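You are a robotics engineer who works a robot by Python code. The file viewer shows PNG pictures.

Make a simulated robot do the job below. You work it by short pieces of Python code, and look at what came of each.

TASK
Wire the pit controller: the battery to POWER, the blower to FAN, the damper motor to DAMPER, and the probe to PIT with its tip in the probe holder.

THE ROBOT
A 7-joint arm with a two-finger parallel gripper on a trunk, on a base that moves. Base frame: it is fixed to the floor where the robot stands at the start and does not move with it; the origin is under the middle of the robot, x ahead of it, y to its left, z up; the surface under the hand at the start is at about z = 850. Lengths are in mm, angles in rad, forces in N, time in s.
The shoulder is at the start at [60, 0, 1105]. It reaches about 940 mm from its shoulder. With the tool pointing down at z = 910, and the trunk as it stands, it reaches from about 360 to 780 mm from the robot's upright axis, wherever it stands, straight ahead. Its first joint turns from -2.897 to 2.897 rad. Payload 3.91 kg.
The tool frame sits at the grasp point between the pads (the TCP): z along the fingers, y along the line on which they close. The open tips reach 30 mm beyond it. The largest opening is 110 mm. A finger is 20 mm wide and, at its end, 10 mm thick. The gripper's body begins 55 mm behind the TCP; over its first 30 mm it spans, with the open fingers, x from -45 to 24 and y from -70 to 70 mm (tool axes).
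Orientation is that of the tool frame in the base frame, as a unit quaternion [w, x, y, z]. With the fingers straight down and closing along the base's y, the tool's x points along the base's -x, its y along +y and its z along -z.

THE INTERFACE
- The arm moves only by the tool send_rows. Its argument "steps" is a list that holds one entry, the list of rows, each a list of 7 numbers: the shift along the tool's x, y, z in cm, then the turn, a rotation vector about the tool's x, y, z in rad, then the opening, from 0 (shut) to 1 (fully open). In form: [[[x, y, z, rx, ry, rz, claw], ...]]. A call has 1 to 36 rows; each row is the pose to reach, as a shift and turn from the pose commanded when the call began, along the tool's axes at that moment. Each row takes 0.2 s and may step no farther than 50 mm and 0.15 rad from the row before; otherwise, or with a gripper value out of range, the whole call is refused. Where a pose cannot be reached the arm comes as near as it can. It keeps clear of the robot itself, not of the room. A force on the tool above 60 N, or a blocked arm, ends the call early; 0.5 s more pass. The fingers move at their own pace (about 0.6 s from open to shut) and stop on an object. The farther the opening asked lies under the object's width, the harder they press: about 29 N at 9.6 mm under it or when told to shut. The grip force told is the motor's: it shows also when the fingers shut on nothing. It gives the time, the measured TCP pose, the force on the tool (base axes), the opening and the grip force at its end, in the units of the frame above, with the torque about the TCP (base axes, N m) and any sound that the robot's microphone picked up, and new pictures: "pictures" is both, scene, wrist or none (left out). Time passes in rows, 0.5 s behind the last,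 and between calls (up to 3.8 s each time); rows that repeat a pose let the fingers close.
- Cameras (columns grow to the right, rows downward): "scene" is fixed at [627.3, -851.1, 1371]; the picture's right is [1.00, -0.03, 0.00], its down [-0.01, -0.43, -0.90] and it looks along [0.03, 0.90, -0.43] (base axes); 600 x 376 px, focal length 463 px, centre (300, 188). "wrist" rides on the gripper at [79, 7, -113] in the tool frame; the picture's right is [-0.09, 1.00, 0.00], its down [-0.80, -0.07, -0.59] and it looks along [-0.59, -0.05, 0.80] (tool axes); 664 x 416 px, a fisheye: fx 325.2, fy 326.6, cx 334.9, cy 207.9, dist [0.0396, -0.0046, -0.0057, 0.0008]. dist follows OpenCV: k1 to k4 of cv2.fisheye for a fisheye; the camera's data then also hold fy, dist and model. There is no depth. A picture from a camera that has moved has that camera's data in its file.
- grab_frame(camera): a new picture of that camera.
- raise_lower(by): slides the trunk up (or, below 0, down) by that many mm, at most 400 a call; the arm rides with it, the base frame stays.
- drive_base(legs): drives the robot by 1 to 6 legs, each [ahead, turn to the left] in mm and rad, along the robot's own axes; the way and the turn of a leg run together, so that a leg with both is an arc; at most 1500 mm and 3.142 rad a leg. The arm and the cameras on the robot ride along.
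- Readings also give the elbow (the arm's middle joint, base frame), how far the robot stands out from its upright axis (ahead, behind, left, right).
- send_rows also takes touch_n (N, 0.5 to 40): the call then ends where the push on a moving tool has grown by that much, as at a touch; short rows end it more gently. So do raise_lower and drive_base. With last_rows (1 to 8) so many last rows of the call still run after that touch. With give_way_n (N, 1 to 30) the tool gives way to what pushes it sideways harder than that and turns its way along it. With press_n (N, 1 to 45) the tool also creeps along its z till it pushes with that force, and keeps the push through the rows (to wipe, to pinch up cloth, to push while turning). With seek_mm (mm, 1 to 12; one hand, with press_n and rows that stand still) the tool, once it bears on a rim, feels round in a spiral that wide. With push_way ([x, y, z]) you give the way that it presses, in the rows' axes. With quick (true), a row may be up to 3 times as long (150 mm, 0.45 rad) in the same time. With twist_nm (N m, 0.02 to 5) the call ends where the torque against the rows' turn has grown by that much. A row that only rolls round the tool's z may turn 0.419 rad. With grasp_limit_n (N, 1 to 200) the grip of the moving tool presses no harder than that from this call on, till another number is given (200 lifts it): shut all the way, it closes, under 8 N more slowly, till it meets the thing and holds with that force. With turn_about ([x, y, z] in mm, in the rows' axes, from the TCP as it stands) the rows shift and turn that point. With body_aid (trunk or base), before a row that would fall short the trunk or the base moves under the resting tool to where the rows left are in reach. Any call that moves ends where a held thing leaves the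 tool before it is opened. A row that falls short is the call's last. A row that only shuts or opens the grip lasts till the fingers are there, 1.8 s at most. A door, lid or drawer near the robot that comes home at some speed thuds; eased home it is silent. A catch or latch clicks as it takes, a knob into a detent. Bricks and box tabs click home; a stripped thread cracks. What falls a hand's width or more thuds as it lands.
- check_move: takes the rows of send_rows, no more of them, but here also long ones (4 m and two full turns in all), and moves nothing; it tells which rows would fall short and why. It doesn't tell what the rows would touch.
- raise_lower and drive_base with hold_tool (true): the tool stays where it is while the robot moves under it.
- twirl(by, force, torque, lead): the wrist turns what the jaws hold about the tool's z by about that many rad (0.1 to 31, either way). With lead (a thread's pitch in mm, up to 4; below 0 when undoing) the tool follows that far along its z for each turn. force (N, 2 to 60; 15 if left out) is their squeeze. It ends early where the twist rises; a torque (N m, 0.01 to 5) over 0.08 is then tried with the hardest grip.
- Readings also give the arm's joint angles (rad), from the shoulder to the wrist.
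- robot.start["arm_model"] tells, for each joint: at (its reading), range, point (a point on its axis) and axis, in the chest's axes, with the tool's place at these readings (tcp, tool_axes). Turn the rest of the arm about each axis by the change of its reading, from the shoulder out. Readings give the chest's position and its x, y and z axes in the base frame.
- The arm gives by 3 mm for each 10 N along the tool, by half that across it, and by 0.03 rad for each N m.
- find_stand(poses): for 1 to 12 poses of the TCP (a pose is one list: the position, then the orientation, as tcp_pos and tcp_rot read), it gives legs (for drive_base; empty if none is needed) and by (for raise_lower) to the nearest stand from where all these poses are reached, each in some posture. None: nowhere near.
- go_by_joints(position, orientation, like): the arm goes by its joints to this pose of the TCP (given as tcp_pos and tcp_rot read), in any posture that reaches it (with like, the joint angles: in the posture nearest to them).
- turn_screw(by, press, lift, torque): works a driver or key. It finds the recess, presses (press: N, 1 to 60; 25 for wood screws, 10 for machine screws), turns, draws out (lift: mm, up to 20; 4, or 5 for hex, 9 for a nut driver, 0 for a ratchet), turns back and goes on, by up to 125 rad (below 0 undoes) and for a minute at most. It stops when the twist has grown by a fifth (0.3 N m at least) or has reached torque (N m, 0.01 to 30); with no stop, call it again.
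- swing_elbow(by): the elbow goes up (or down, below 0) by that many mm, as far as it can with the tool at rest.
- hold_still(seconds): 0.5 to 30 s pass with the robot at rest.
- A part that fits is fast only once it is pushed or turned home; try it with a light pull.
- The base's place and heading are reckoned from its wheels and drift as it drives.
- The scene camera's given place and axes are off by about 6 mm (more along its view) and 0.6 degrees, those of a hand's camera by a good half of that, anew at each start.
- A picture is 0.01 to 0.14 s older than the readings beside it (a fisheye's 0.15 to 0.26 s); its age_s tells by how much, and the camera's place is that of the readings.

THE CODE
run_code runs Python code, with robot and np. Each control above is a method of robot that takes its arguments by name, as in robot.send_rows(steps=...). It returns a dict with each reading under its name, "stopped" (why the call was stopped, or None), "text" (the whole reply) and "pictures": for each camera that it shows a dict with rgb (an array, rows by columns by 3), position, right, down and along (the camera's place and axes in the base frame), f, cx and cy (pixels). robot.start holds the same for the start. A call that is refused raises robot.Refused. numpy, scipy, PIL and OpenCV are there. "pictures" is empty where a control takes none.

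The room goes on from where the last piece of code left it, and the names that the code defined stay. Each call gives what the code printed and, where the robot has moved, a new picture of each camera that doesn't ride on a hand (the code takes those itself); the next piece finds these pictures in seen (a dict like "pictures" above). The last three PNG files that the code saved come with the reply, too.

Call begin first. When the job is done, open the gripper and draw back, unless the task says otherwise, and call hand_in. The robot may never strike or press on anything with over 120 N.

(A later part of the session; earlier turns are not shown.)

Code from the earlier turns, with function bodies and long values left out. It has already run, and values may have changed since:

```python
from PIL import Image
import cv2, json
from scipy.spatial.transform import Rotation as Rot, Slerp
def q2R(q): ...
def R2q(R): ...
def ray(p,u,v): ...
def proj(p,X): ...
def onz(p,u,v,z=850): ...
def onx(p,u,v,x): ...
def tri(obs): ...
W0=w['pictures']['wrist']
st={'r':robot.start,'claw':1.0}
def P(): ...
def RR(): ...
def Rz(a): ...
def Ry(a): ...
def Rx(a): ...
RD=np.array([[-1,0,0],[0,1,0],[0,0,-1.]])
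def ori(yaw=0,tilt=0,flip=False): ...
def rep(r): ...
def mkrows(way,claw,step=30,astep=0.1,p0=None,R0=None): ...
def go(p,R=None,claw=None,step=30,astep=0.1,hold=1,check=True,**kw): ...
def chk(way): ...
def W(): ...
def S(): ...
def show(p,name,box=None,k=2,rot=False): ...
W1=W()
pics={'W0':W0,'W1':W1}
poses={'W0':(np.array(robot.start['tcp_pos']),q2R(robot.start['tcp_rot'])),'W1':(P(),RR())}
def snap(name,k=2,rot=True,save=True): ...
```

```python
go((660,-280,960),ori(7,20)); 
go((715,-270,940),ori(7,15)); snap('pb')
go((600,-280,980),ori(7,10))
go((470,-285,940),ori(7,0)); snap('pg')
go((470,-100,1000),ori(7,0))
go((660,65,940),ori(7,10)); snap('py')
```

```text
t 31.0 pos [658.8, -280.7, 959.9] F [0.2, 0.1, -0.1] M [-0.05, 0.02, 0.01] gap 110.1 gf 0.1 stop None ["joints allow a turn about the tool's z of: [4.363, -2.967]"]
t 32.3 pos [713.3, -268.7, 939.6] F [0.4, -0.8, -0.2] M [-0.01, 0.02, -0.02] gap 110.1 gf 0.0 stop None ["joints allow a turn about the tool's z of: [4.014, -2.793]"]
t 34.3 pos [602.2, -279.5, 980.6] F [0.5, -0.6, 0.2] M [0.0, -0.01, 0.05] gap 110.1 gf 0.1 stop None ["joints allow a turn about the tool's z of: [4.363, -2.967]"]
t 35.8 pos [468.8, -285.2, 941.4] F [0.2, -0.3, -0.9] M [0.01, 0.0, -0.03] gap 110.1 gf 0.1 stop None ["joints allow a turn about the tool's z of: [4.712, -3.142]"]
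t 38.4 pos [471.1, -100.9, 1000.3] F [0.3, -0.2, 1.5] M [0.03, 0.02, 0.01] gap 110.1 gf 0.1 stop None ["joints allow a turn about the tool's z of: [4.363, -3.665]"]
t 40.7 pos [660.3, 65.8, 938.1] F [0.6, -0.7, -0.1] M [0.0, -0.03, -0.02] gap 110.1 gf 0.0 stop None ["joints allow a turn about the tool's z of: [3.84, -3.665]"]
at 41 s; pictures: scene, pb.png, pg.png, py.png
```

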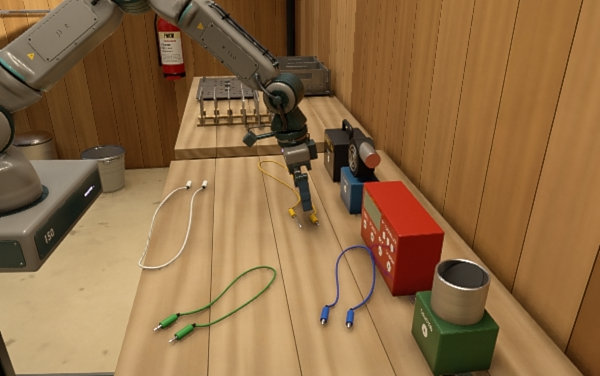

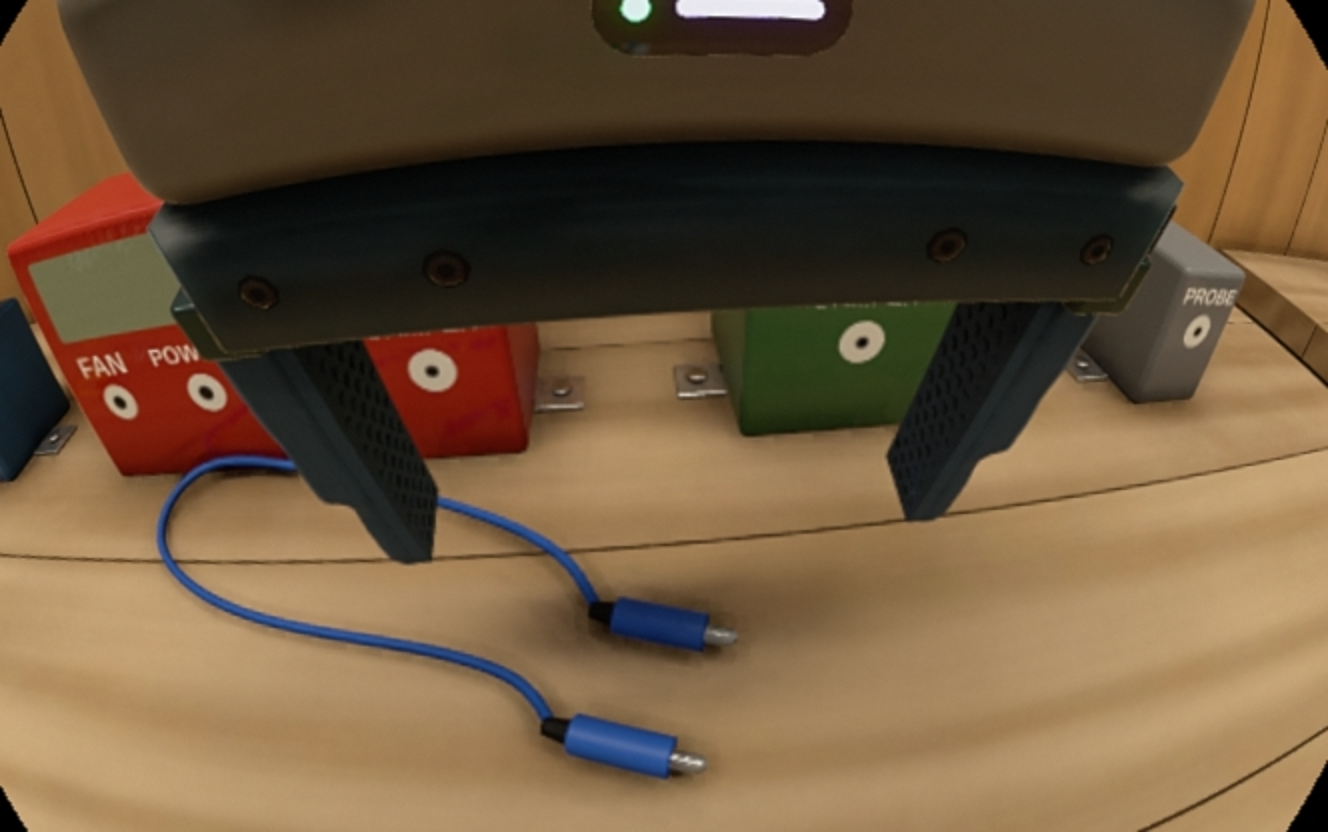

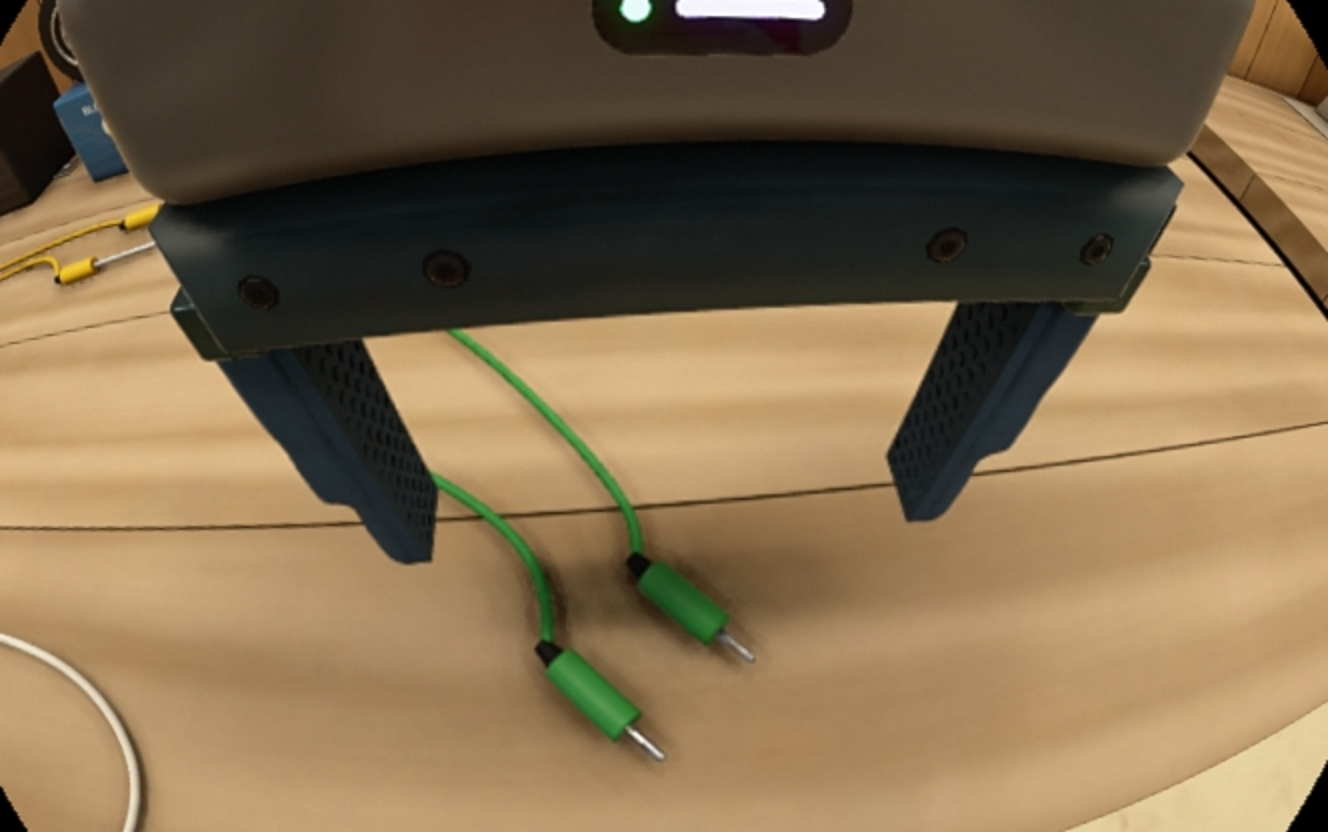

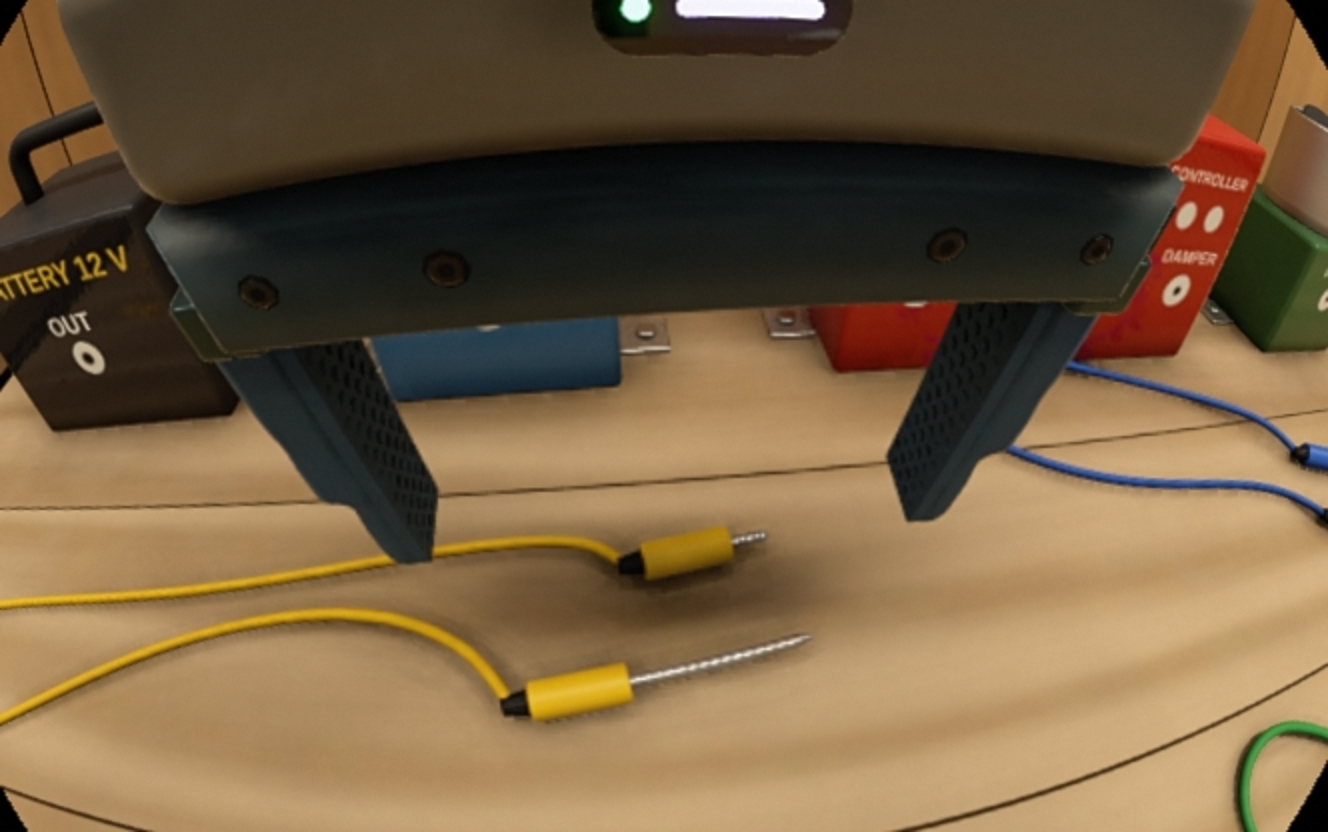

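```python
go((560,150,1000),ori(7,0))
go((410,260,940),ori(7,0)); snap('pw')
go((450,100,1100),ori(7,0)); snap('ov1')
print(st['r']['text'])
```

```text
t 42.8 pos [558.7, 150.7, 999.9] F [-0.1, 0.1, 0.3] M [0.06, 0.0, -0.03] gap 110.1 gf 0.0 stop None ["joints allow a turn about the tool's z of: [3.665, -4.014]"]
t 44.7 pos [409.2, 257.0, 941.5] F [-1.0, 0.2, 0.0] M [0.03, -0.01, 0.02] gap 110.1 gf 0.0 stop None ["joints allow a turn about the tool's z of: [3.491, -4.538]"]
t 47.3 pos [451.0, 101.4, 1100.6] F [0.1, 0.8, -0.1] M [-0.01, -0.01, -0.02] gap 110.1 gf 0.1 stop None ["joints allow a turn about the tool's z of: [4.014, -2.967]"]
t: 47.8
tcp_pos: [450.9, 101.4, 1100.5]
tcp_rot: [0.0, -0.061, 0.998, 0.0]
force: [0.1, 0.3, 0.9]
mean force: [0.18, -0.05, 0.4]
moment: [-0.01, -0.01, 0.01]
finger_gap: 110.1
grasp_force: 0.1
joint angles: [-0.955, 0.208, -0.784, 2.026, 0.176, 0.976, -0.04]
elbow: [143.2, 69.5, 1470.7]
trunk travel left (down, up): [-550.0, 60.0]
robot x, y, heading: [3.6, 3.7, 0.003]
stands out: [498.0, 250.0, 258.0, 258.0]
chest position: [0.2, -0.6, 1105.1]
chest axes: [[1.0, 0.0, 0.0], [0.0, 1.0, -0.0001], [0.0, 0.0001, 1.0]]
at 48 s; pictures: scene, pw.png, ov1.png
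```

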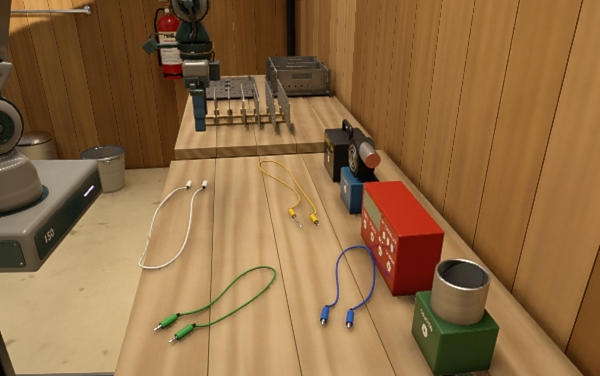

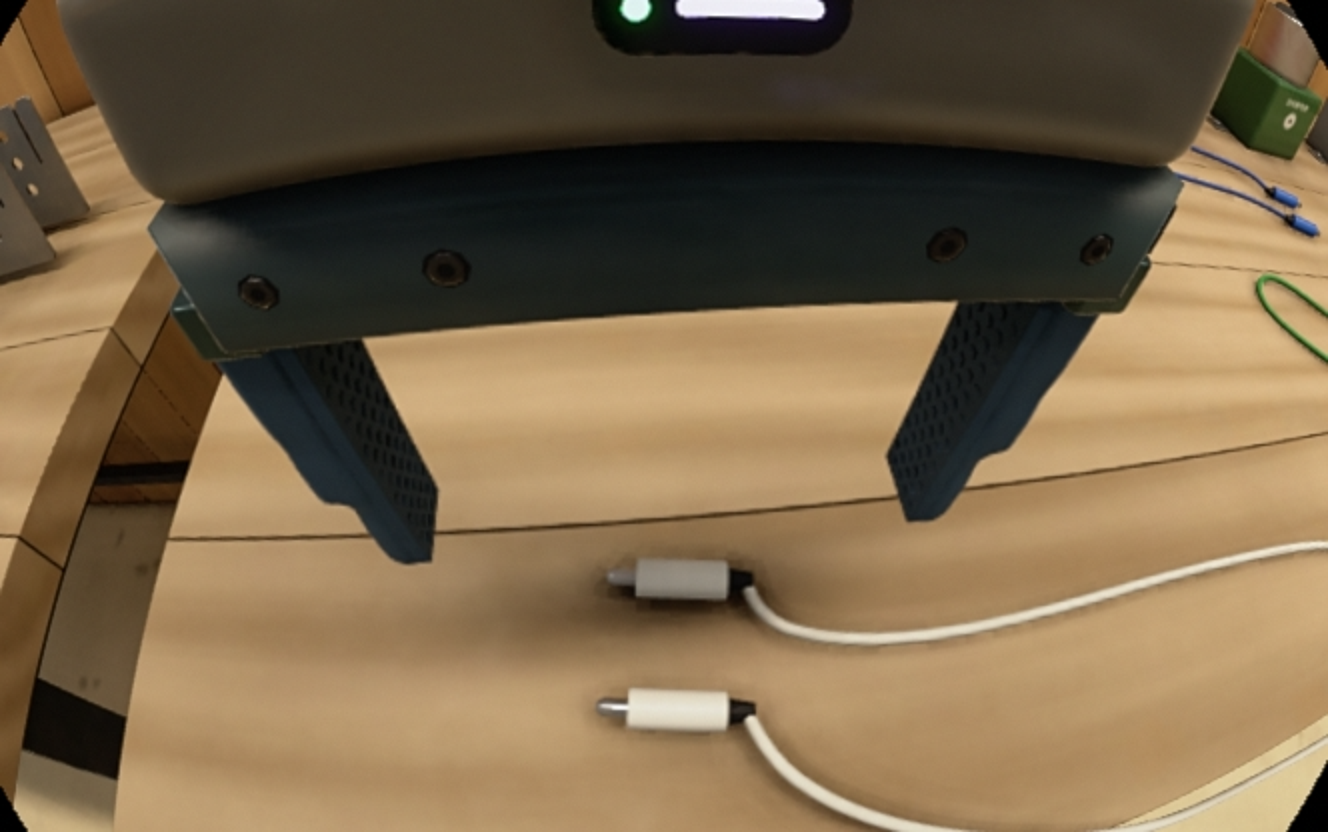

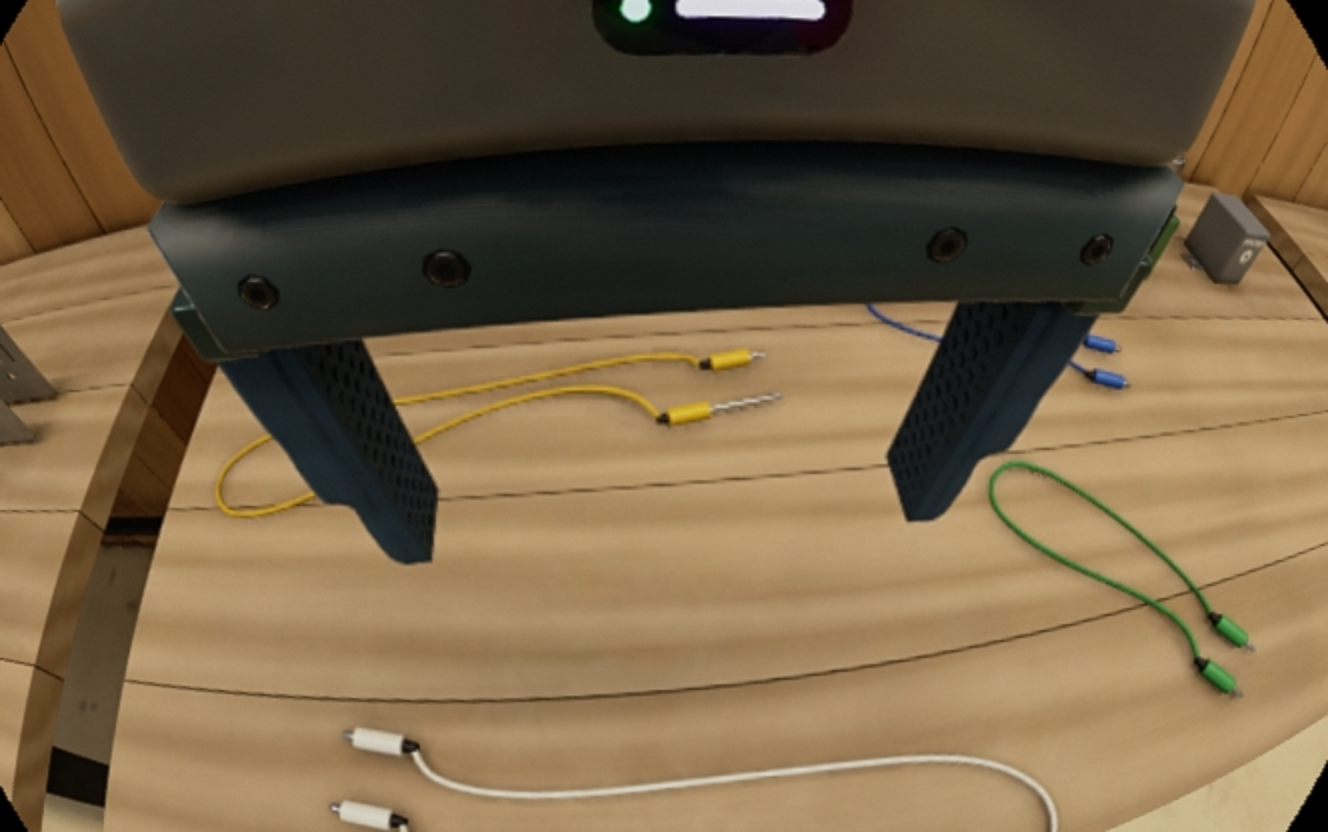

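```python
from scipy.optimize import least_squares
from scipy import ndimage as ndi
def unrot(u,v): return (1327-u)/2-.25,(831-v)/2-.25   # from shown (rotated, 2x) to raw pixel index
man={'FAN':[('W1',510,656),('c1',465,563),('bl1',1163,487),('c3',301,541),('pb',121,401)],
'POWER':[('W1',616,644),('c1',619,554),('bl1',1238,472),('d1',63,563),('pb',206,392)],
'PIT':[('W1',719,630),('c1',774,541),('c3',516,533),('d1',147,566)],
'DAMPER':[('W1',815,613),('c3',635,526),('d1',252,567),('pb',432,371),('p1',79,585),('py',1176,290)],
'blower':[('W1',183,668),('c1',81,565),('bl1',746,548),('ba1',1207,491),('c3',52,541)],
'battery':[('bl1',187,574),('ba1',746,557),('py',89,358)],
'damper':[('W1',1054,559),('c1',1228,472),('c3',983,490),('d1',716,546),('p1',357,592),('pb',862,342)],
'holder':[('W1',1218,509),('c3',1233,452),('d1',1159,487),('p1',819,562),('pb',1197,331)]}
SK={}
for n,l in man.items():
    X,e=tri([(pics[k],*unrot(u,v)) for k,u,v in l]); SK[n]=X; print(n,X,np.array(e).tolist())
```

```text
FAN [776.27 -33.93 896.9 ] [[0.8, 2.5], [1.0, 1.0], [-0.1, 0.8], [-0.5, -0.6], [-1.2, -3.3]]
POWER [781.68 -83.61 896.55] [[0.7, 1.7], [0.9, 0.3], [-0.2, 0.3], [-0.1, 1.7], [-1.5, -4.0]]
PIT [ 787.96 -133.46  895.62] [[0.5, 1.3], [0.1, -0.3], [-0.1, -2.0], [-0.5, 0.6]]
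DAMPER [ 793.14 -183.51  897.55] [[0.0, 2.5], [0.1, -0.5], [0.6, 2.3], [-0.8, -3.4], [-0.4, 2.3], [0.8, -3.5]]
blower [755.13 134.52 896.4 ] [[0.1, 1.0], [0.6, -0.1], [-0.4, -0.3], [0.5, 0.6], [-0.5, -1.0]]
battery [732.94 328.39 897.19] [[-0.6, 1.5], [0.8, 2.9], [-0.4, -3.3]]
damper [ 812.57 -342.64  896.59] [[0.5, 1.9], [-0.3, 0.6], [0.4, -1.7], [0.3, 1.0], [-1.1, 1.7], [0.4, -4.3]]
holder [ 834.55 -526.95  896.87] [[0.5, 1.8], [0.1, -1.5], [0.0, 0.9], [-0.7, 1.8], [0.6, -3.3]]
at 48 s; pictures: none, as the robot has not moved
```

```python
YAW=6.4
def axes(yaw):
    a=np.radians(yaw); return np.array([np.cos(a),np.sin(a),0]),np.array([-np.sin(a),np.cos(a),0]),np.array([0,0,1.])
def sample(p,X):
    uv=proj(p,X).astype(np.float32)
    return cv2.remap(p['rgb'],uv[...,0],uv[...,1],cv2.INTER_CUBIC,borderMode=cv2.BORDER_CONSTANT)
def rect(p,C,e1,e2,h1,h2,res=0.25):
    a=np.arange(-h1,h1+1e-6,res); b=np.arange(-h2,h2+1e-6,res)
    X=C+a[None,:,None]*e1+b[:,None,None]*e2
    return sample(p,X),a,b
def onplane(p,u,v,C,n):
    d=ray(p,u,v); return p['position']+d*((C-p['position'])@n)/(d@n)
def ringfit(p,C,yaw=YAW,rr=(6,13),verbose=False):
    n,l,z=axes(yaw)
    for it in range(3):
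        ang=np.linspace(0,2*np.pi,72,endpoint=False); r=np.arange(rr[0],rr[1],0.1)
        X=C+(np.cos(ang)[:,None,None]*l+np.sin(ang)[:,None,None]*z)*r[None,:,None]
        g=sample(p,X).astype(float)@[0.299,0.587,0.114]
        g=ndi.gaussian_filter1d(g,3,axis=1); d=-np.gradient(g,axis=1)
        i=d.argmax(1); s=d.max(1); re=r[i]
        ok=(s>0.5*np.percentile(s,75))&(i>0)&(i<len(r)-1)
        pts=np.stack([np.cos(ang)*re,np.sin(ang)*re],1)[ok]
        if len(pts)<15: return None
        f=least_squares(lambda q:np.hypot(pts[:,0]-q[0],pts[:,1]-q[1])-q[2],[0,0,9],loss='cauchy',f_scale=0.2)
        C=C+f.x[0]*l+f.x[1]*z
    inl=(np.abs(f.fun)<0.5).sum()
    return C,f.x[2],inl,np.sqrt(np.mean(f.fun[np.abs(f.fun)<0.5]**2))
obs=[]
n_,l_,z_=axes(YAW)
for n,l in man.items():
    for k,u,v in l:
        C=onplane(pics[k],*unrot(u,v),SK[n],n_)
        o=ringfit(pics[k],C)
        uv=proj(pics[k],o[0]); obs.append((n,k,uv))
        print(n,k,uv-unrot(u,v),np.round(o[1:],2))
def cor(p,c):
    Rg=np.stack([p['right'],p['down'],p['along']],1)
    U,_,Vt=np.linalg.svd(Rg); Rg=U@Vt
    Rt=Rg@Rot.from_rotvec(c[:3]).as_matrix(); q=dict(p)
    q['position']=p['position']+Rg@c[3:6]; q['right'],q['down'],q['along']=Rt.T
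    return q
names=list(SK)
def res(x):
    c=x[:6]; X=x[6:].reshape(-1,3); out=[]
    for n,k,uv in obs: out+=list(proj(cor(pics[k],c),X[names.index(n)])-uv)
    return np.r_[out,c[:3]/0.01*0.3,c[3:]/4*0.3]
f=least_squares(res,np.r_[np.zeros(6),np.concatenate([SK[n] for n in names])],x_scale=np.r_[[.003]*3,[1]*27])
print(f.x[:3]*57.3,f.x[3:6]); print(f.x[6:].reshape(-1,3)); print(np.sqrt(np.mean(f.fun**2)))
for (n,k,uv),e in zip(obs,f.fun.reshape(-1,2)): print(n,k,e,end='; ')
```

```text
FAN W1 [0.33 0.32] [ 9.15 72.    0.2 ]
FAN c1 [ 0.38 -0.15] [ 9.12 72.    0.11]
FAN bl1 [-0.14 -0.2 ] [ 9.08 72.    0.13]
FAN c3 [-0.12 -0.29] [ 9.19 70.    0.19]
FAN pb [ 0.48 -0.3 ] [ 9.18 72.    0.19]
POWER W1 [ 0.1  -0.04] [ 9.17 71.    0.18]
POWER c1 [ 0.04 -0.07] [ 9.12 72.    0.11]
POWER bl1 [ 0.12 -0.15] [ 9.09 69.    0.2 ]
POWER d1 [-0.23  0.4 ] [ 9.24 71.    0.15]
POWER pb [-0.19 -0.03] [ 9.22 72.    0.17]
PIT W1 [0.16 0.33] [ 9.24 71.    0.19]
PIT c1 [-0.24  0.4 ] [ 9.18 72.    0.11]
PIT c3 [ 0.16 -0.06] [ 9.28 72.    0.19]
PIT d1 [0.06 0.23] [ 9.29 72.    0.13]
DAMPER W1 [ 0.05 -0.  ] [ 9.16 68.    0.22]
DAMPER c3 [0.1  0.34] [ 9.1  68.    0.23]
DAMPER d1 [0.04 0.05] [ 9.19 72.    0.11]
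DAMPER pb [-0.02  0.26] [ 9.14 72.    0.15]
DAMPER p1 [-0.12  0.29] [ 9.23 71.    0.21]
DAMPER py [0.03 0.03] [ 9.02 66.    0.2 ]
blower W1 [-0.1   0.09] [ 9.17 72.    0.16]
blower c1 [-0.14 -0.02] [ 9.17 72.    0.12]
blower bl1 [ 0.   -0.11] [ 9.1  72.    0.12]
blower ba1 [-0.08  0.34] [ 9.15 72.    0.11]
blower c3 [ 0.08 -0.08] [ 9.3 65.   0.2]
battery bl1 [-0.08  0.43] [ 9.28 72.    0.12]
battery ba1 [0.12 0.06] [ 9.27 72.    0.14]
battery py [0.43 0.17] [ 9.24 71.    0.2 ]
damper W1 [0.13 0.23] [ 9.19 68.    0.22]
damper c1 [0.34 0.04] [ 9.08 72.    0.18]
damper c3 [ 0.15 -0.08] [ 9.11 69.    0.22]
damper d1 [ 0.24 -0.02] [ 9.18 72.    0.09]
damper p1 [-0.12  0.25] [ 9.25 72.    0.15]
damper pb [0.24 0.07] [ 9.12 72.    0.14]
holder W1 [0.18 0.15] [ 9.12 46.    0.27]
holder c3 [0.02 0.15] [ 8.95 60.    0.23]
holder d1 [0.4  0.14] [ 9.06 72.    0.14]
holder p1 [0.06 0.22] [ 9.15 72.    0.16]
holder pb [0.18 0.02] [ 9.1  70.    0.22]
[-0.21  0.03  0.07] [2.45 1.36 8.96]
[[ 785.01  -31.22  896.18]
 [ 790.85  -80.93  896.16]
 [ 796.25 -130.77  896.3 ]
 [ 801.69 -180.68  896.5 ]
 [ 764.64  137.56  896.25]
 [ 741.32  331.3   896.21]
 [ 821.15 -339.28  896.19]
 [ 843.06 -523.09  896.22]]
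0.4354246378539539
FAN W1 [ 1.07 -0.2 ]; FAN c1 [-0.01 -0.36]; FAN bl1 [-0.61  0.28]; FAN c3 [-0.08  0.68]; FAN pb [-0.69 -0.17]; POWER W1 [ 1.12 -0.07]; POWER c1 [-0.01 -0.34]; POWER bl1 [-0.69  0.36]; POWER d1 [-0.28  0.41]; POWER pb [-0.56 -0.18]; PIT W1 [ 0.74 -0.2 ]; PIT c1 [-0.57 -0.38]; PIT c3 [-0.03  0.24]; PIT d1 [0.08 0.37]; DAMPER W1 [ 0.44 -0.01]; DAMPER c3 [-0.21 -0.  ]; DAMPER d1 [0.43 0.23]; DAMPER pb [-0.25 -0.52]; DAMPER p1 [-0.46  0.31]; DAMPER py [-0.18  0.04]; blower W1 [ 0.67 -0.45]; blower c1 [ 0.18 -0.51]; blower bl1 [-0.64 -0.09]; blower ba1 [0.65 0.53]; blower c3 [-0.12  0.6 ]; battery bl1 [-0.59 -0.83]; battery ba1 [0.18 0.93]; battery py [ 0.61 -0.46]; damper W1 [0.77 0.07]; damper c1 [-0.89  0.06]; damper c3 [-0.11 -0.05]; damper d1 [ 0.39 -0.03]; damper p1 [-0.53  0.32]; damper pb [ 0.18 -0.3 ]; holder W1 [0.55 0.25]; holder c3 [-0.24 -0.37]; holder d1 [-0.11 -0.12]; holder p1 [0.02 0.26]; holder pb [ 0.02 -0.09];
at 48 s; pictures: none, as the robot has not moved
```

```python
CAL=f.x[:6].copy()
def t2w(k,x): return poses[k][0]+poses[k][1]@np.array(x,float)
for k in ['c1','pw']:
    p=pics[k];R=poses[k][1]
    print('cam in tool',R.T@(p['position']-poses[k][0]),R.T@(cor(p,CAL)['position']-poses[k][0]))
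    for x,uv in [((10,55,30),(432,559)),((-10,55,30),(438,490)),((10,-55,30),(908,520)),((-10,-55,30),(888,457))]:
        print(x,np.array(unrot(*uv)),proj(p,t2w(k,x)),proj(cor(p,CAL),t2w(k,x)))
def res2(x):
    c=x[:6]; X=x[10:].reshape(-1,3); out=[]
    for n,k,uv in obs:
        if k=='W1': continue
        q=cor(pics[k],c); q['f']=q['f']*(1+x[6]); q['fy']=q['fy']*(1+x[7]); q['cx']+=x[8]; q['cy']+=x[9]
        out+=list(proj(q,X[names.index(n)])-uv)
    return np.r_[out,c[:3]/0.01*0.3,c[3:]/6*0.3,x[6:8]/0.01*.3,x[8:10]/2*.3]
f2=least_squares(res2,np.r_[np.zeros(10),np.concatenate([SK[n] for n in names])],x_scale=np.r_[[.003]*3,[1]*3,.003,.003,1,1,[1]*24])
print(f2.x[:3]*57.3,f2.x[3:6],f2.x[6:8]*100,f2.x[8:10]); print(f2.x[10:].reshape(-1,3)); print(np.sqrt(np.mean(f2.fun**2)))
show(pics['pw'],'a.png',box=(180,115,480,270),k=5,rot=True)
```

```text
cam in tool [  79.27    7.87 -112.79] [  72.65    9.75 -106.4 ]
(10, 55, 30) [447.25 135.75] [442.1  140.64] [442.89 132.49]
(-10, 55, 30) [444.25 170.25] [438.96 175.29] [439.66 169.44]
(10, -55, 30) [209.25 155.25] [223.88 158.31] [212.97 152.01]
(-10, -55, 30) [219.25 186.75] [233.58 190.85] [223.68 186.36]
cam in tool [  79.97    8.4  -112.  ] [  73.36   10.27 -105.6 ]
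(10, 55, 30) [447.25 135.75] [441.83 143.2 ] [442.62 135.19]
(-10, 55, 30) [444.25 170.25] [438.66 177.82] [439.36 172.11]
(10, -55, 30) [209.25 155.25] [223.25 160.71] [212.32 154.53]
(-10, -55, 30) [219.25 186.75] [233.01 193.17] [223.1 188.8]
[-0.25 -0.04  0.03] [-8.45  2.26  9.72] [-0.16  0.46] [-0.03 -0.63]
[[ 786.56  -42.23  897.05]
 [ 792.34  -91.91  897.04]
 [ 798.18 -141.69  897.05]
 [ 803.32 -191.77  897.4 ]
 [ 766.    126.42  897.24]
 [ 742.96  320.14  897.02]
 [ 822.8  -350.42  897.16]
 [ 844.62 -534.39  897.44]]
0.31735989124997405
at 48 s; pictures: a.png
```

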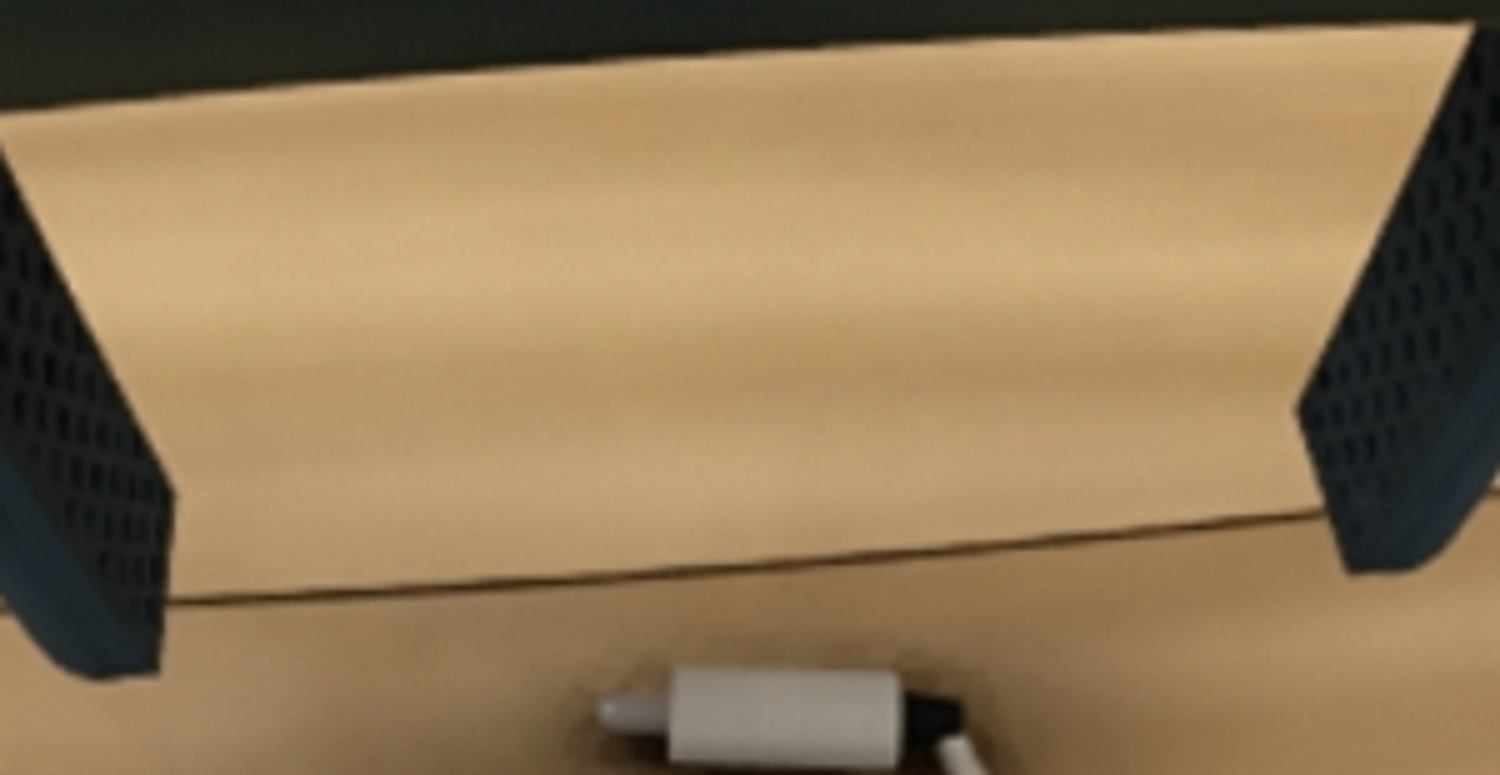

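```python
def camR(p):
    Rg=np.stack([p['right'],p['down'],p['along']],1); U,_,Vt=np.linalg.svd(Rg); return U@Vt
Rs=[];ts=[]
for k,p in pics.items():
    R=poses[k][1]; Rs.append(R.T@camR(p)); ts.append(R.T@(p['position']-poses[k][0]))
Rm=Rot.from_matrix(Rs).mean().as_matrix(); tm=np.mean(ts,0); print(Rm,tm)
for k,R,t in zip(pics,Rs,ts):
    p=pics[k]
    Rt=camR(p)@Rm.T; tp=p['position']-Rt@tm
    print(k,Rot.from_matrix(R@Rm.T).as_rotvec()*57.3,t-tm,'tcp from cam - reading',tp-poses[k][0])
for i in range(3):
    r=robot.hold_still(seconds=0.5); p=W(); print(r['tcp_pos'],r['tcp_rot'],p['position'],np.round(p['along']*1000,1))
```

```text
[[-0.09 -0.8  -0.59]
 [ 1.   -0.07 -0.05]
 [-0.   -0.59  0.8 ]] [  79.09    6.99 -112.37]
W0 [ 0.07 -0.1  -0.01] [-1.58  0.75  0.57] tcp from cam - reading [ 1.78  0.63 -0.42]
W1 [0.1 0.  0.1] [ 0.25  0.41 -0.34] tcp from cam - reading [-0.43  0.08  0.06]
c1 [-0.03 -0.11  0.03] [ 0.18  0.88 -0.42] tcp from cam - reading [-0.45  0.84  0.45]
bl1 [-0.07 -0.02 -0.04] [-1.39  0.18  1.12] tcp from cam - reading [1.74 0.6  0.07]
ba1 [ 0.    0.   -0.14] [ 0.75 -0.04 -0.11] tcp from cam - reading [-0.65  0.07 -0.39]
ba2 [-0.01  0.02  0.04] [ 0.74 -1.03  0.15] tcp from cam - reading [-0.45 -1.13 -0.54]
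bl2 [0.05 0.08 0.1 ] [-0.54 -1.65 -0.23] tcp from cam - reading [ 0.5  -1.84  0.26]
c2 [-0.15 -0.    0.01] [-1.11 -1.12 -1.28] tcp from cam - reading [ 0.71 -0.76  1.57]
c3 [-0.01  0.07 -0.14] [-0.97 -0.05  0.75] tcp from cam - reading [ 1.09  0.29 -0.43]
d1 [ 0.    0.05 -0.17] [ 0.15 -0.72  0.59] tcp from cam - reading [ 0.3  -0.46 -0.66]
p1 [ 0.17  0.06 -0.03] [ 0.75  0.7  -1.81] tcp from cam - reading [-1.82  0.19  0.79]
pb [ 0.07 -0.13  0.08] [-0.28 -0.31 -0.8 ] tcp from cam - reading [ 0.32 -0.54  1.1 ]
pg [-0.2   0.11  0.09] [-0.04  0.44  1.06] tcp from cam - reading [-0.27  0.69 -1.24]
py [-0.04  0.    0.07] [1.33 0.34 0.69] tcp from cam - reading [-1.23  0.17 -0.92]
pw [ 0.05 -0.02  0.02] [0.88 1.41 0.37] tcp from cam - reading [-0.99  1.17 -0.34]
ov1 [-0.02 -0.01 -0.  ] [ 0.87 -0.2  -0.33] tcp from cam - reading [-0.82 -0.25  0.34]
[450.9, 101.4, 1100.4] [0.0, -0.061, 0.998, 0.0] [ 370.7   98.4 1213.2] [ 594.2   20.9 -804.1]
[450.9, 101.4, 1100.4] [0.0, -0.061, 0.998, 0.0] [ 370.7   98.4 1213.2] [ 594.2   20.9 -804. ]
[451.0, 101.4, 1100.4] [0.0, -0.061, 0.998, 0.0] [ 370.7   98.4 1213.2] [ 594.3   20.9 -804. ]
at 49 s; pictures: scene
```

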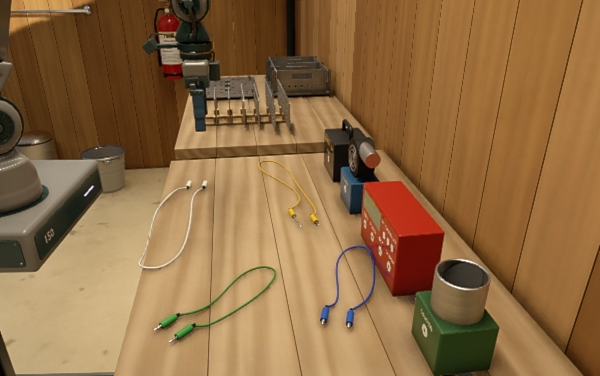

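```python
def campose(p):
    Rt=camR(p)@Rm.T; return p['position']-Rt@tm,Rt
cur={}
def upd():
    p=W(); cur['p'],cur['R']=campose(p); cur['w']=p; return p
def P(): return cur['p'].copy()
def RR(): return cur['R'].copy()
def yt(R):
    z=R[:,2]; y=R[:,1]; yaw=np.degrees(np.arctan2(-y[0],y[1])); a=axes(yaw)[0]
    return np.array([yaw,np.degrees(np.arctan2(z@a,-z[2])),np.degrees(np.arcsin(y[2]))])
def rep(r):
    st['r']=r; upd()
    extra=[l for l in r['text'].split('\n') if not any(l.startswith(k) for k in ('t:','tcp_','force:','moment','finger_gap','grasp_force','joint angles','elbow','trunk travel','robot x','stands out','chest','joints allow'))]
    print('t',r['t'],'pos',P().round(1),'ytr',yt(RR()).round(1),'F',r['force'],'M',r['moment'],'gap',r['finger_gap'],'gf',r['grasp_force'],'STOP '+str(r['stopped']) if r['stopped'] else '',extra if extra else '')
    return r
def snap(name,k=2,rot=True,save=True):
    r=robot.hold_still(seconds=0.5); st['r']=r
    p=upd(); pics[name]=p; poses[name]=(P(),RR())
    if save: show(p,name+'.png',k=k,rot=rot)
    return p
for k in pics: poses[k]=campose(pics[k])
upd()
go((660,-20,1000),ori(-30,25))
go((720,-40,960),ori(-35,30)); snap('k1',save=False)
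go((700,-100,980),ori(7,30))
go((720,-150,960),ori(45,30)); snap('k2')
go((690,-100,960),ori(75,15)); snap('k3')
go((660,-100,980),ori(7,15))
go((680,-60,960),ori(-60,10)); snap('k4')
```

```text
t 51.7 pos [660.2 -19.3 998.6] ytr [-29.9  24.9  -0.4] F [-0.8, 0.1, -0.3] M [-0.02, -0.03, 0.0] gap 110.1 gf 0.1  
t 52.9 pos [721.5 -40.4 960.8] ytr [-35.   29.9   0.3] F [-0.1, -0.1, 0.3] M [0.02, 0.01, 0.06] gap 110.1 gf 0.1  
t 55.4 pos [700.1 -99.  980.8] ytr [ 6.9 29.9 -0.5] F [0.6, 0.5, 0.6] M [-0.01, -0.01, 0.0] gap 110.1 gf 0.0  
t 57.2 pos [ 719.4 -150.1  959.3] ytr [45.2 30.  -0.1] F [0.2, -0.7, 0.0] M [0.01, 0.0, -0.03] gap 110.1 gf 0.1  
t 59.2 pos [689.8 -98.8 961. ] ytr [75.2 14.9 -0.2] F [0.8, 0.9, 0.6] M [-0.02, 0.0, 0.0] gap 110.1 gf 0.0  
t 62.8 pos [659.8 -98.7 980.8] ytr [ 6.9 14.8  0.1] F [-0.1, -0.6, 0.2] M [-0.02, 0.01, 0.01] gap 110.1 gf 0.0  
t 65.9 pos [679.  -62.2 961.1] ytr [-59.9   9.9   0. ] F [-0.2, 0.0, 0.3] M [0.01, 0.01, 0.0] gap 110.1 gf 0.0
at 66 s; pictures: scene, k2.png, k3.png, k4.png
```

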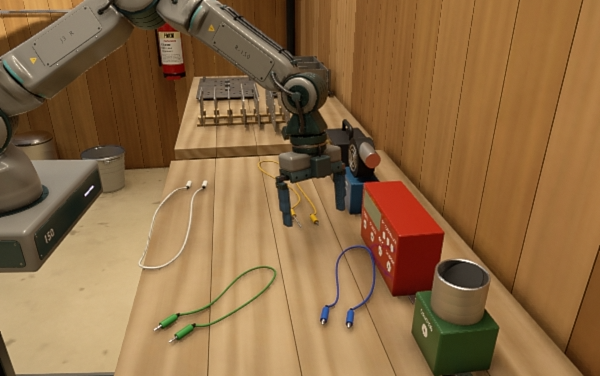

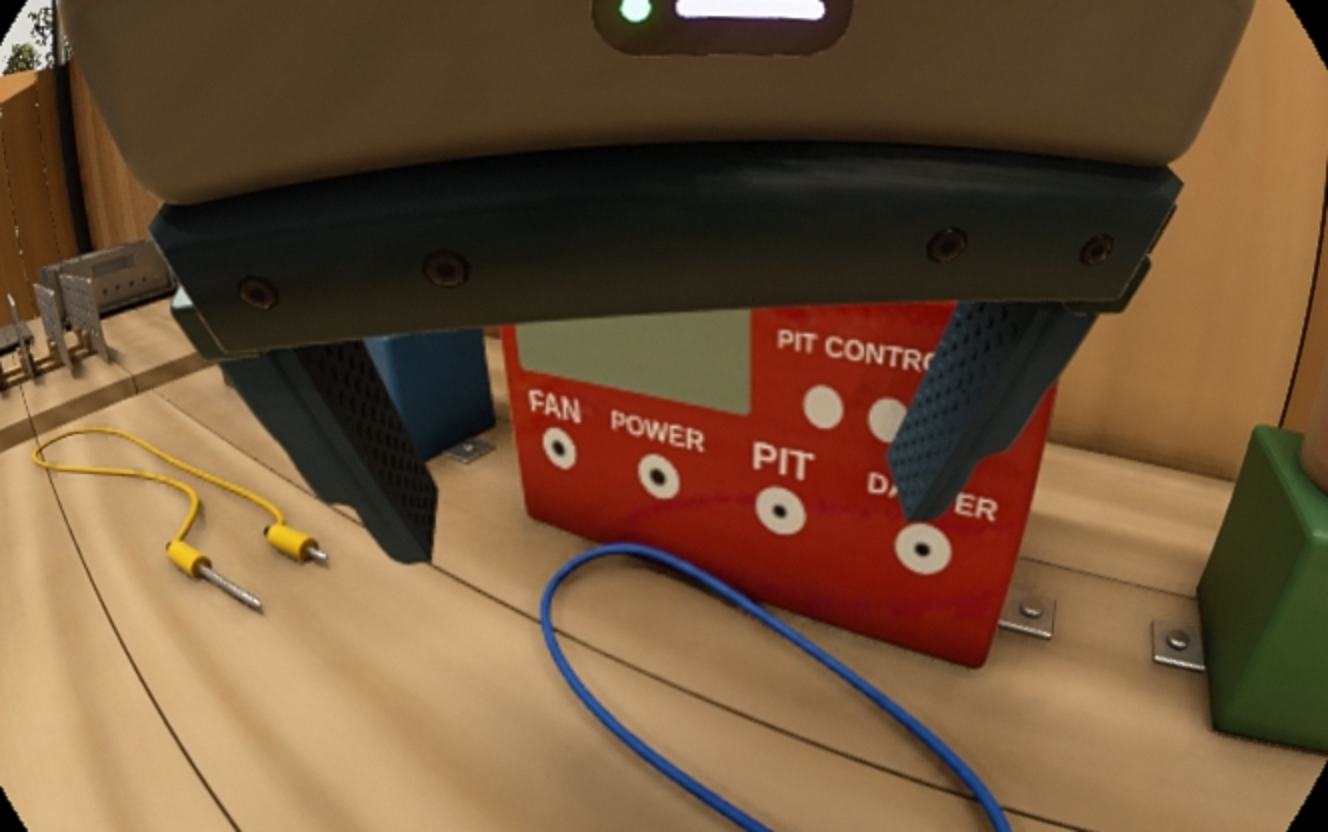

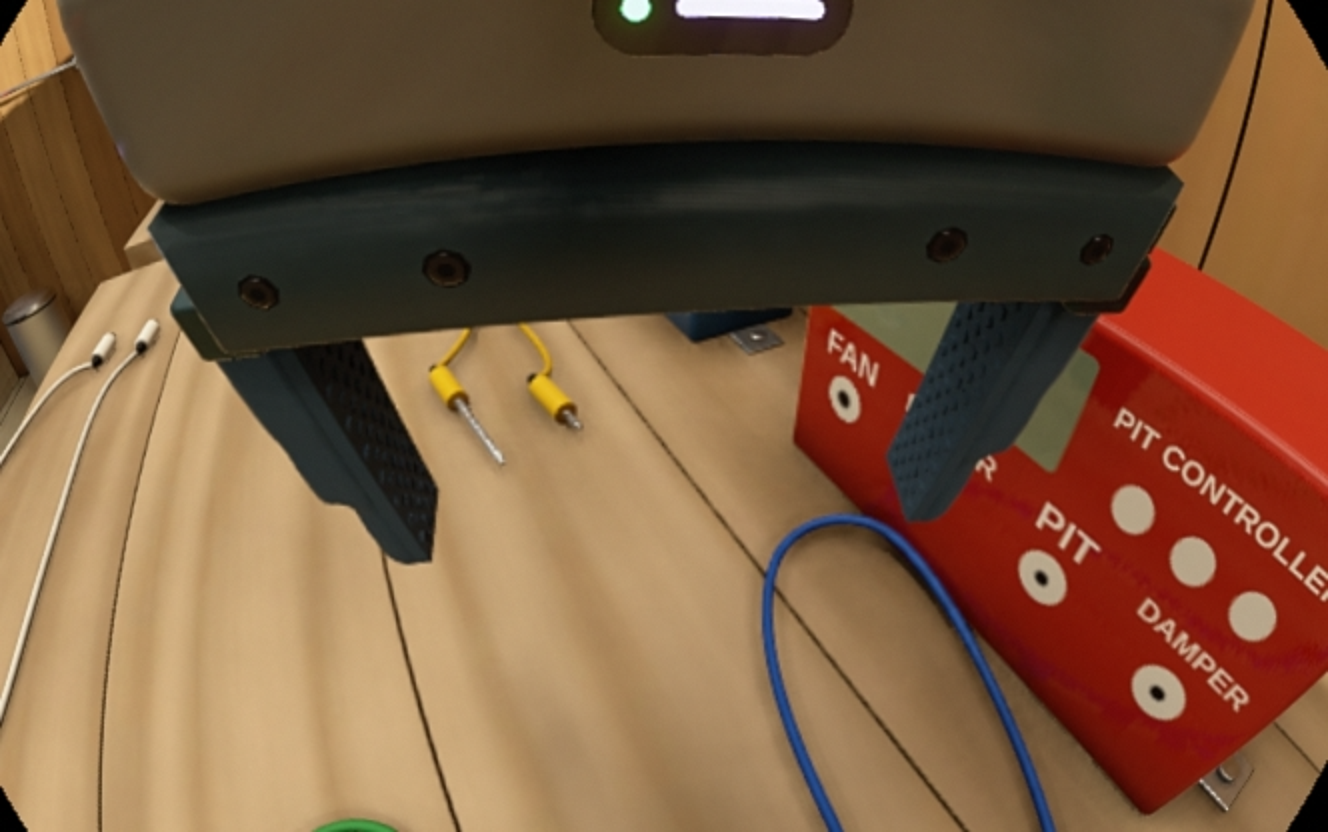

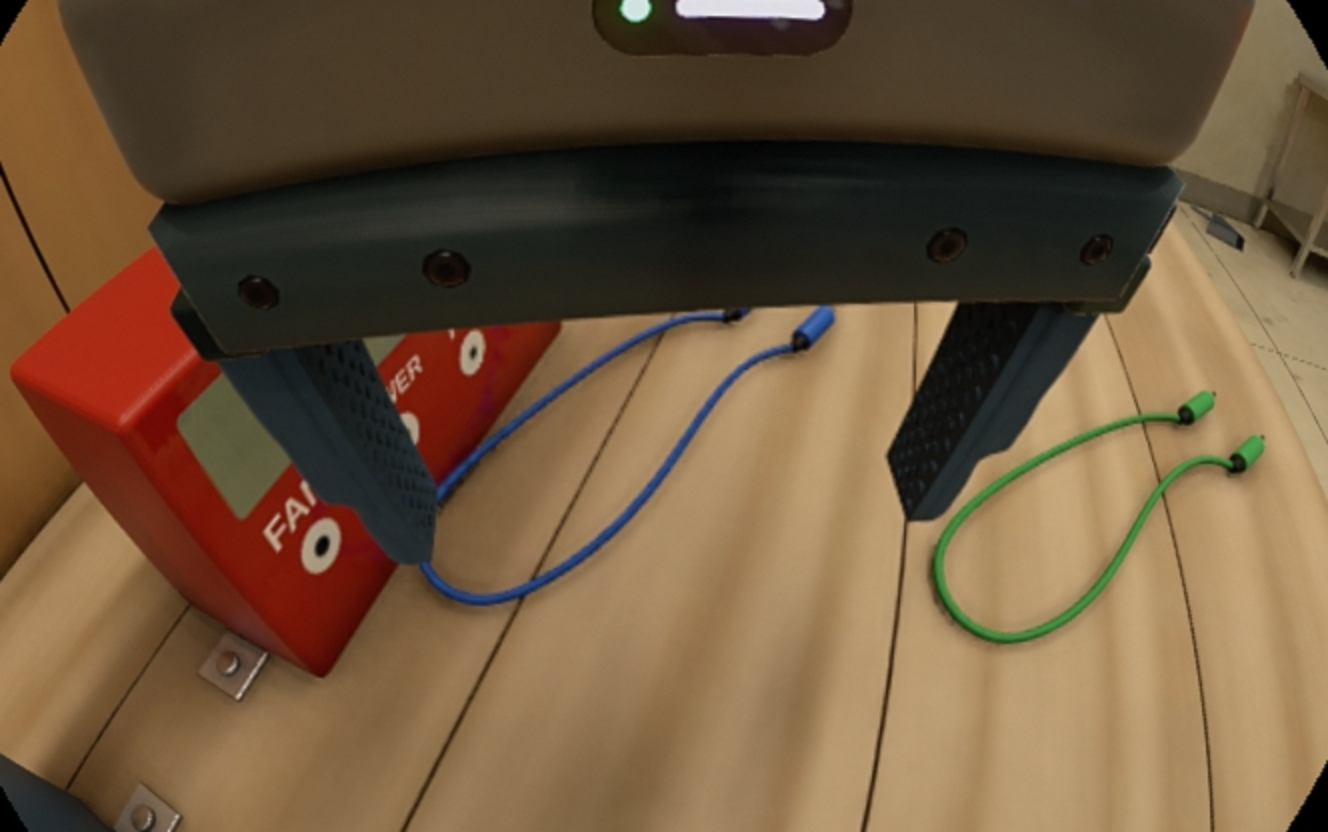

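```python
man2={'FAN':[('k2',559,448),('k3',844,399),('k4',321,545)],'POWER':[('k2',658,476)],'PIT':[('k2',780,511),('k3',1042,577),('k4',472,352)],'DAMPER':[('k2',922,549),('k3',1158,692)]}
SK={n:f.x[6:].reshape(-1,3)[i] for i,n in enumerate(names)}
for n,l in man2.items():
    for k,u,v in l:
        C=onplane(pics[k],*unrot(u,v),SK[n],n_)
        o=ringfit(pics[k],C); uv=proj(pics[k],o[0]); obs.append((n,k,uv)); print(n,k,uv-unrot(u,v),np.round(o[1:],2))
for k in ['k1','c2','bl2','ba2']:
    for n in names:
        q=cor(pics[k],CAL); uv=proj(q,SK[n])
        if 10<uv[0]<654 and 10<uv[1]<300:
            o=ringfit(q,SK[n])
            if o and o[2]>64 and abs(o[1]-9.1)<0.5: obs.append((n,k,proj(q,o[0]))); print(n,k,o[0]-SK[n],np.round(o[1:],2))
obs=[o for o in obs if o[1]!='W1']
f=least_squares(res,np.r_[CAL,np.concatenate([SK[n] for n in names])],x_scale=np.r_[[.003]*3,[1]*27])
print(f.x[:3]*57.3,f.x[3:6]); print(f.x[6:].reshape(-1,3)); print(np.sqrt(np.mean(f.fun**2)))
for (n,k,uv),e in sorted(zip(obs,f.fun.reshape(-1,2)),key=lambda a:a[0][1]): print(n,k,e,end='; ')
CAL=f.x[:6].copy(); SK={n:f.x[6:].reshape(-1,3)[i] for i,n in enumerate(names)}
k='pw';p=pics[k];R=poses[k][1]
print();print('cam in tool',R.T@(cor(p,CAL)['position']-poses[k][0]))
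for x,uv in [((10,55,30),(432,559)),((-10,55,30),(438,490)),((10,-55,30),(908,520)),((-10,-55,30),(888,457))]:
    print(x,np.array(unrot(*uv)),proj(cor(p,CAL),t2w(k,x)), R.T@(onplane(cor(p,CAL),*unrot(*uv),t2w(k,x),R[:,1])-poses[k][0]))
```

```text
FAN k2 [0.18 0.16] [ 9.39 67.    0.23]
FAN k3 [-0.02  0.06] [ 9.08 67.    0.22]
FAN k4 [-0.09 -0.27] [ 9.49 71.    0.16]
POWER k2 [ 0.  -0.2] [ 9.48 71.    0.21]
PIT k2 [0.15 0.13] [ 9.47 72.    0.16]
PIT k3 [ 0.26 -0.25] [ 9.14 72.    0.11]
PIT k4 [-0.24 -0.07] [ 9.42 59.    0.24]
DAMPER k2 [-0.25  0.06] [ 9.42 72.    0.1 ]
DAMPER k3 [ 0.18 -0.26] [ 9.04 72.    0.07]
FAN k1 [-0.04  0.33  0.38] [ 9.05 72.    0.15]
POWER k1 [-0.03  0.24  0.49] [ 9.17 72.    0.18]
PIT k1 [-0.09  0.77  0.74] [ 9.11 65.    0.23]
FAN c2 [ 0.06 -0.54  1.55] [ 9.06 69.    0.2 ]
POWER c2 [ 0.07 -0.64  1.65] [ 9.22 71.    0.19]
DAMPER c2 [-0.05  0.48  2.42] [ 9.06 71.    0.22]
blower c2 [ 0.07 -0.61  1.75] [ 9.12 71.    0.2 ]
FAN bl2 [ 0.31 -2.73  0.1 ] [ 9.02 68.    0.24]
blower bl2 [ 0.25 -2.27  0.33] [ 9.13 72.    0.19]
battery bl2 [ 0.29 -2.63  0.75] [ 9.23 71.    0.18]
blower ba2 [ 0.15 -1.38 -0.48] [ 9.19 70.    0.22]
battery ba2 [ 0.14 -1.28 -0.07] [ 9.29 72.    0.19]
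[-0.29 -0.02  0.06] [ 3.03  1.49 10.43]
[[ 786.19  -31.52  896.46]
 [ 792.34  -80.85  896.27]
 [ 797.62 -130.74  896.54]
 [ 803.47 -180.3   896.38]
 [ 766.08  137.42  896.42]
 [ 743.16  331.18  895.98]
 [ 822.74 -338.8   896.09]
 [ 844.58 -522.68  896.22]]
0.6308342520149673
blower ba1 [0.19 0.64]; battery ba1 [-0.78  0.77]; blower ba2 [0.41 0.44]; battery ba2 [0.91 0.05]; FAN bl1 [-1.5   0.46]; POWER bl1 [-0.86  0.4 ]; blower bl1 [-1.66  0.06]; battery bl1 [-1.38 -1.04]; FAN bl2 [ 1.4  -0.14]; blower bl2 [ 2.05 -0.21]; battery bl2 [ 1.66 -0.47]; FAN c1 [-0.88 -0.32]; POWER c1 [-0.62 -0.31]; PIT c1 [-1.29 -0.23]; blower c1 [ 0.1  -0.49]; damper c1 [-0.65 -0.16]; FAN c2 [-0.23 -1.1 ]; POWER c2 [ 0.48 -1.11]; DAMPER c2 [ 0.3  -1.62]; blower c2 [-0.24 -1.06]; FAN c3 [-0.25  0.88]; PIT c3 [-0.31  0.59]; DAMPER c3 [-0.26  0.32]; blower c3 [0.08 0.86]; damper c3 [-0.01  0.12]; holder c3 [-0.15 -0.23]; POWER d1 [-0.26  0.42]; PIT d1 [0.09 0.46]; DAMPER d1 [0.2  0.13]; damper d1 [ 0.41 -0.24]; holder d1 [-0.01 -0.24]; FAN k1 [-0.09 -0.05]; POWER k1 [ 0.64 -0.48]; PIT k1 [ 0.  -0.4]; FAN k2 [0.39 0.43]; POWER k2 [0.45 0.6 ]; PIT k2 [0.42 0.79]; DAMPER k2 [0.35 0.74]; FAN k3 [0.69 0.04]; PIT k3 [ 0.41 -0.25]; DAMPER k3 [ 0.23 -0.56]; FAN k4 [ 0.9 -0.5]; PIT k4 [ 0.53 -0.91]; DAMPER p1 [-0.49  0.19]; damper p1 [-0.46  0.1 ]; holder p1 [0.01 0.1 ]; FAN pb [-0.52  0.51]; POWER pb [-0.51  0.6 ]; DAMPER pb [-0.34  0.29]; damper pb [0.23 0.3 ]; holder pb [0.05 0.36]; DAMPER py [-0.02  0.62]; battery py [0.34 0.37]; 
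cam in tool [  71.45    9.36 -104.87]
(10, 55, 30) [447.25 135.75] [445.23 131.7 ] [ 9.47 55.   26.66]
(-10, 55, 30) [444.25 170.25] [441.83 169.12] [-8.41 55.   26.19]
(10, -55, 30) [209.25 155.25] [212.48 151.22] [ 10.29 -55.    25.33]
(-10, -55, 30) [219.25 186.75] [223.32 186.02] [ -7.32 -55.    25.25]
at 66 s; pictures: none, as the robot has not moved
```

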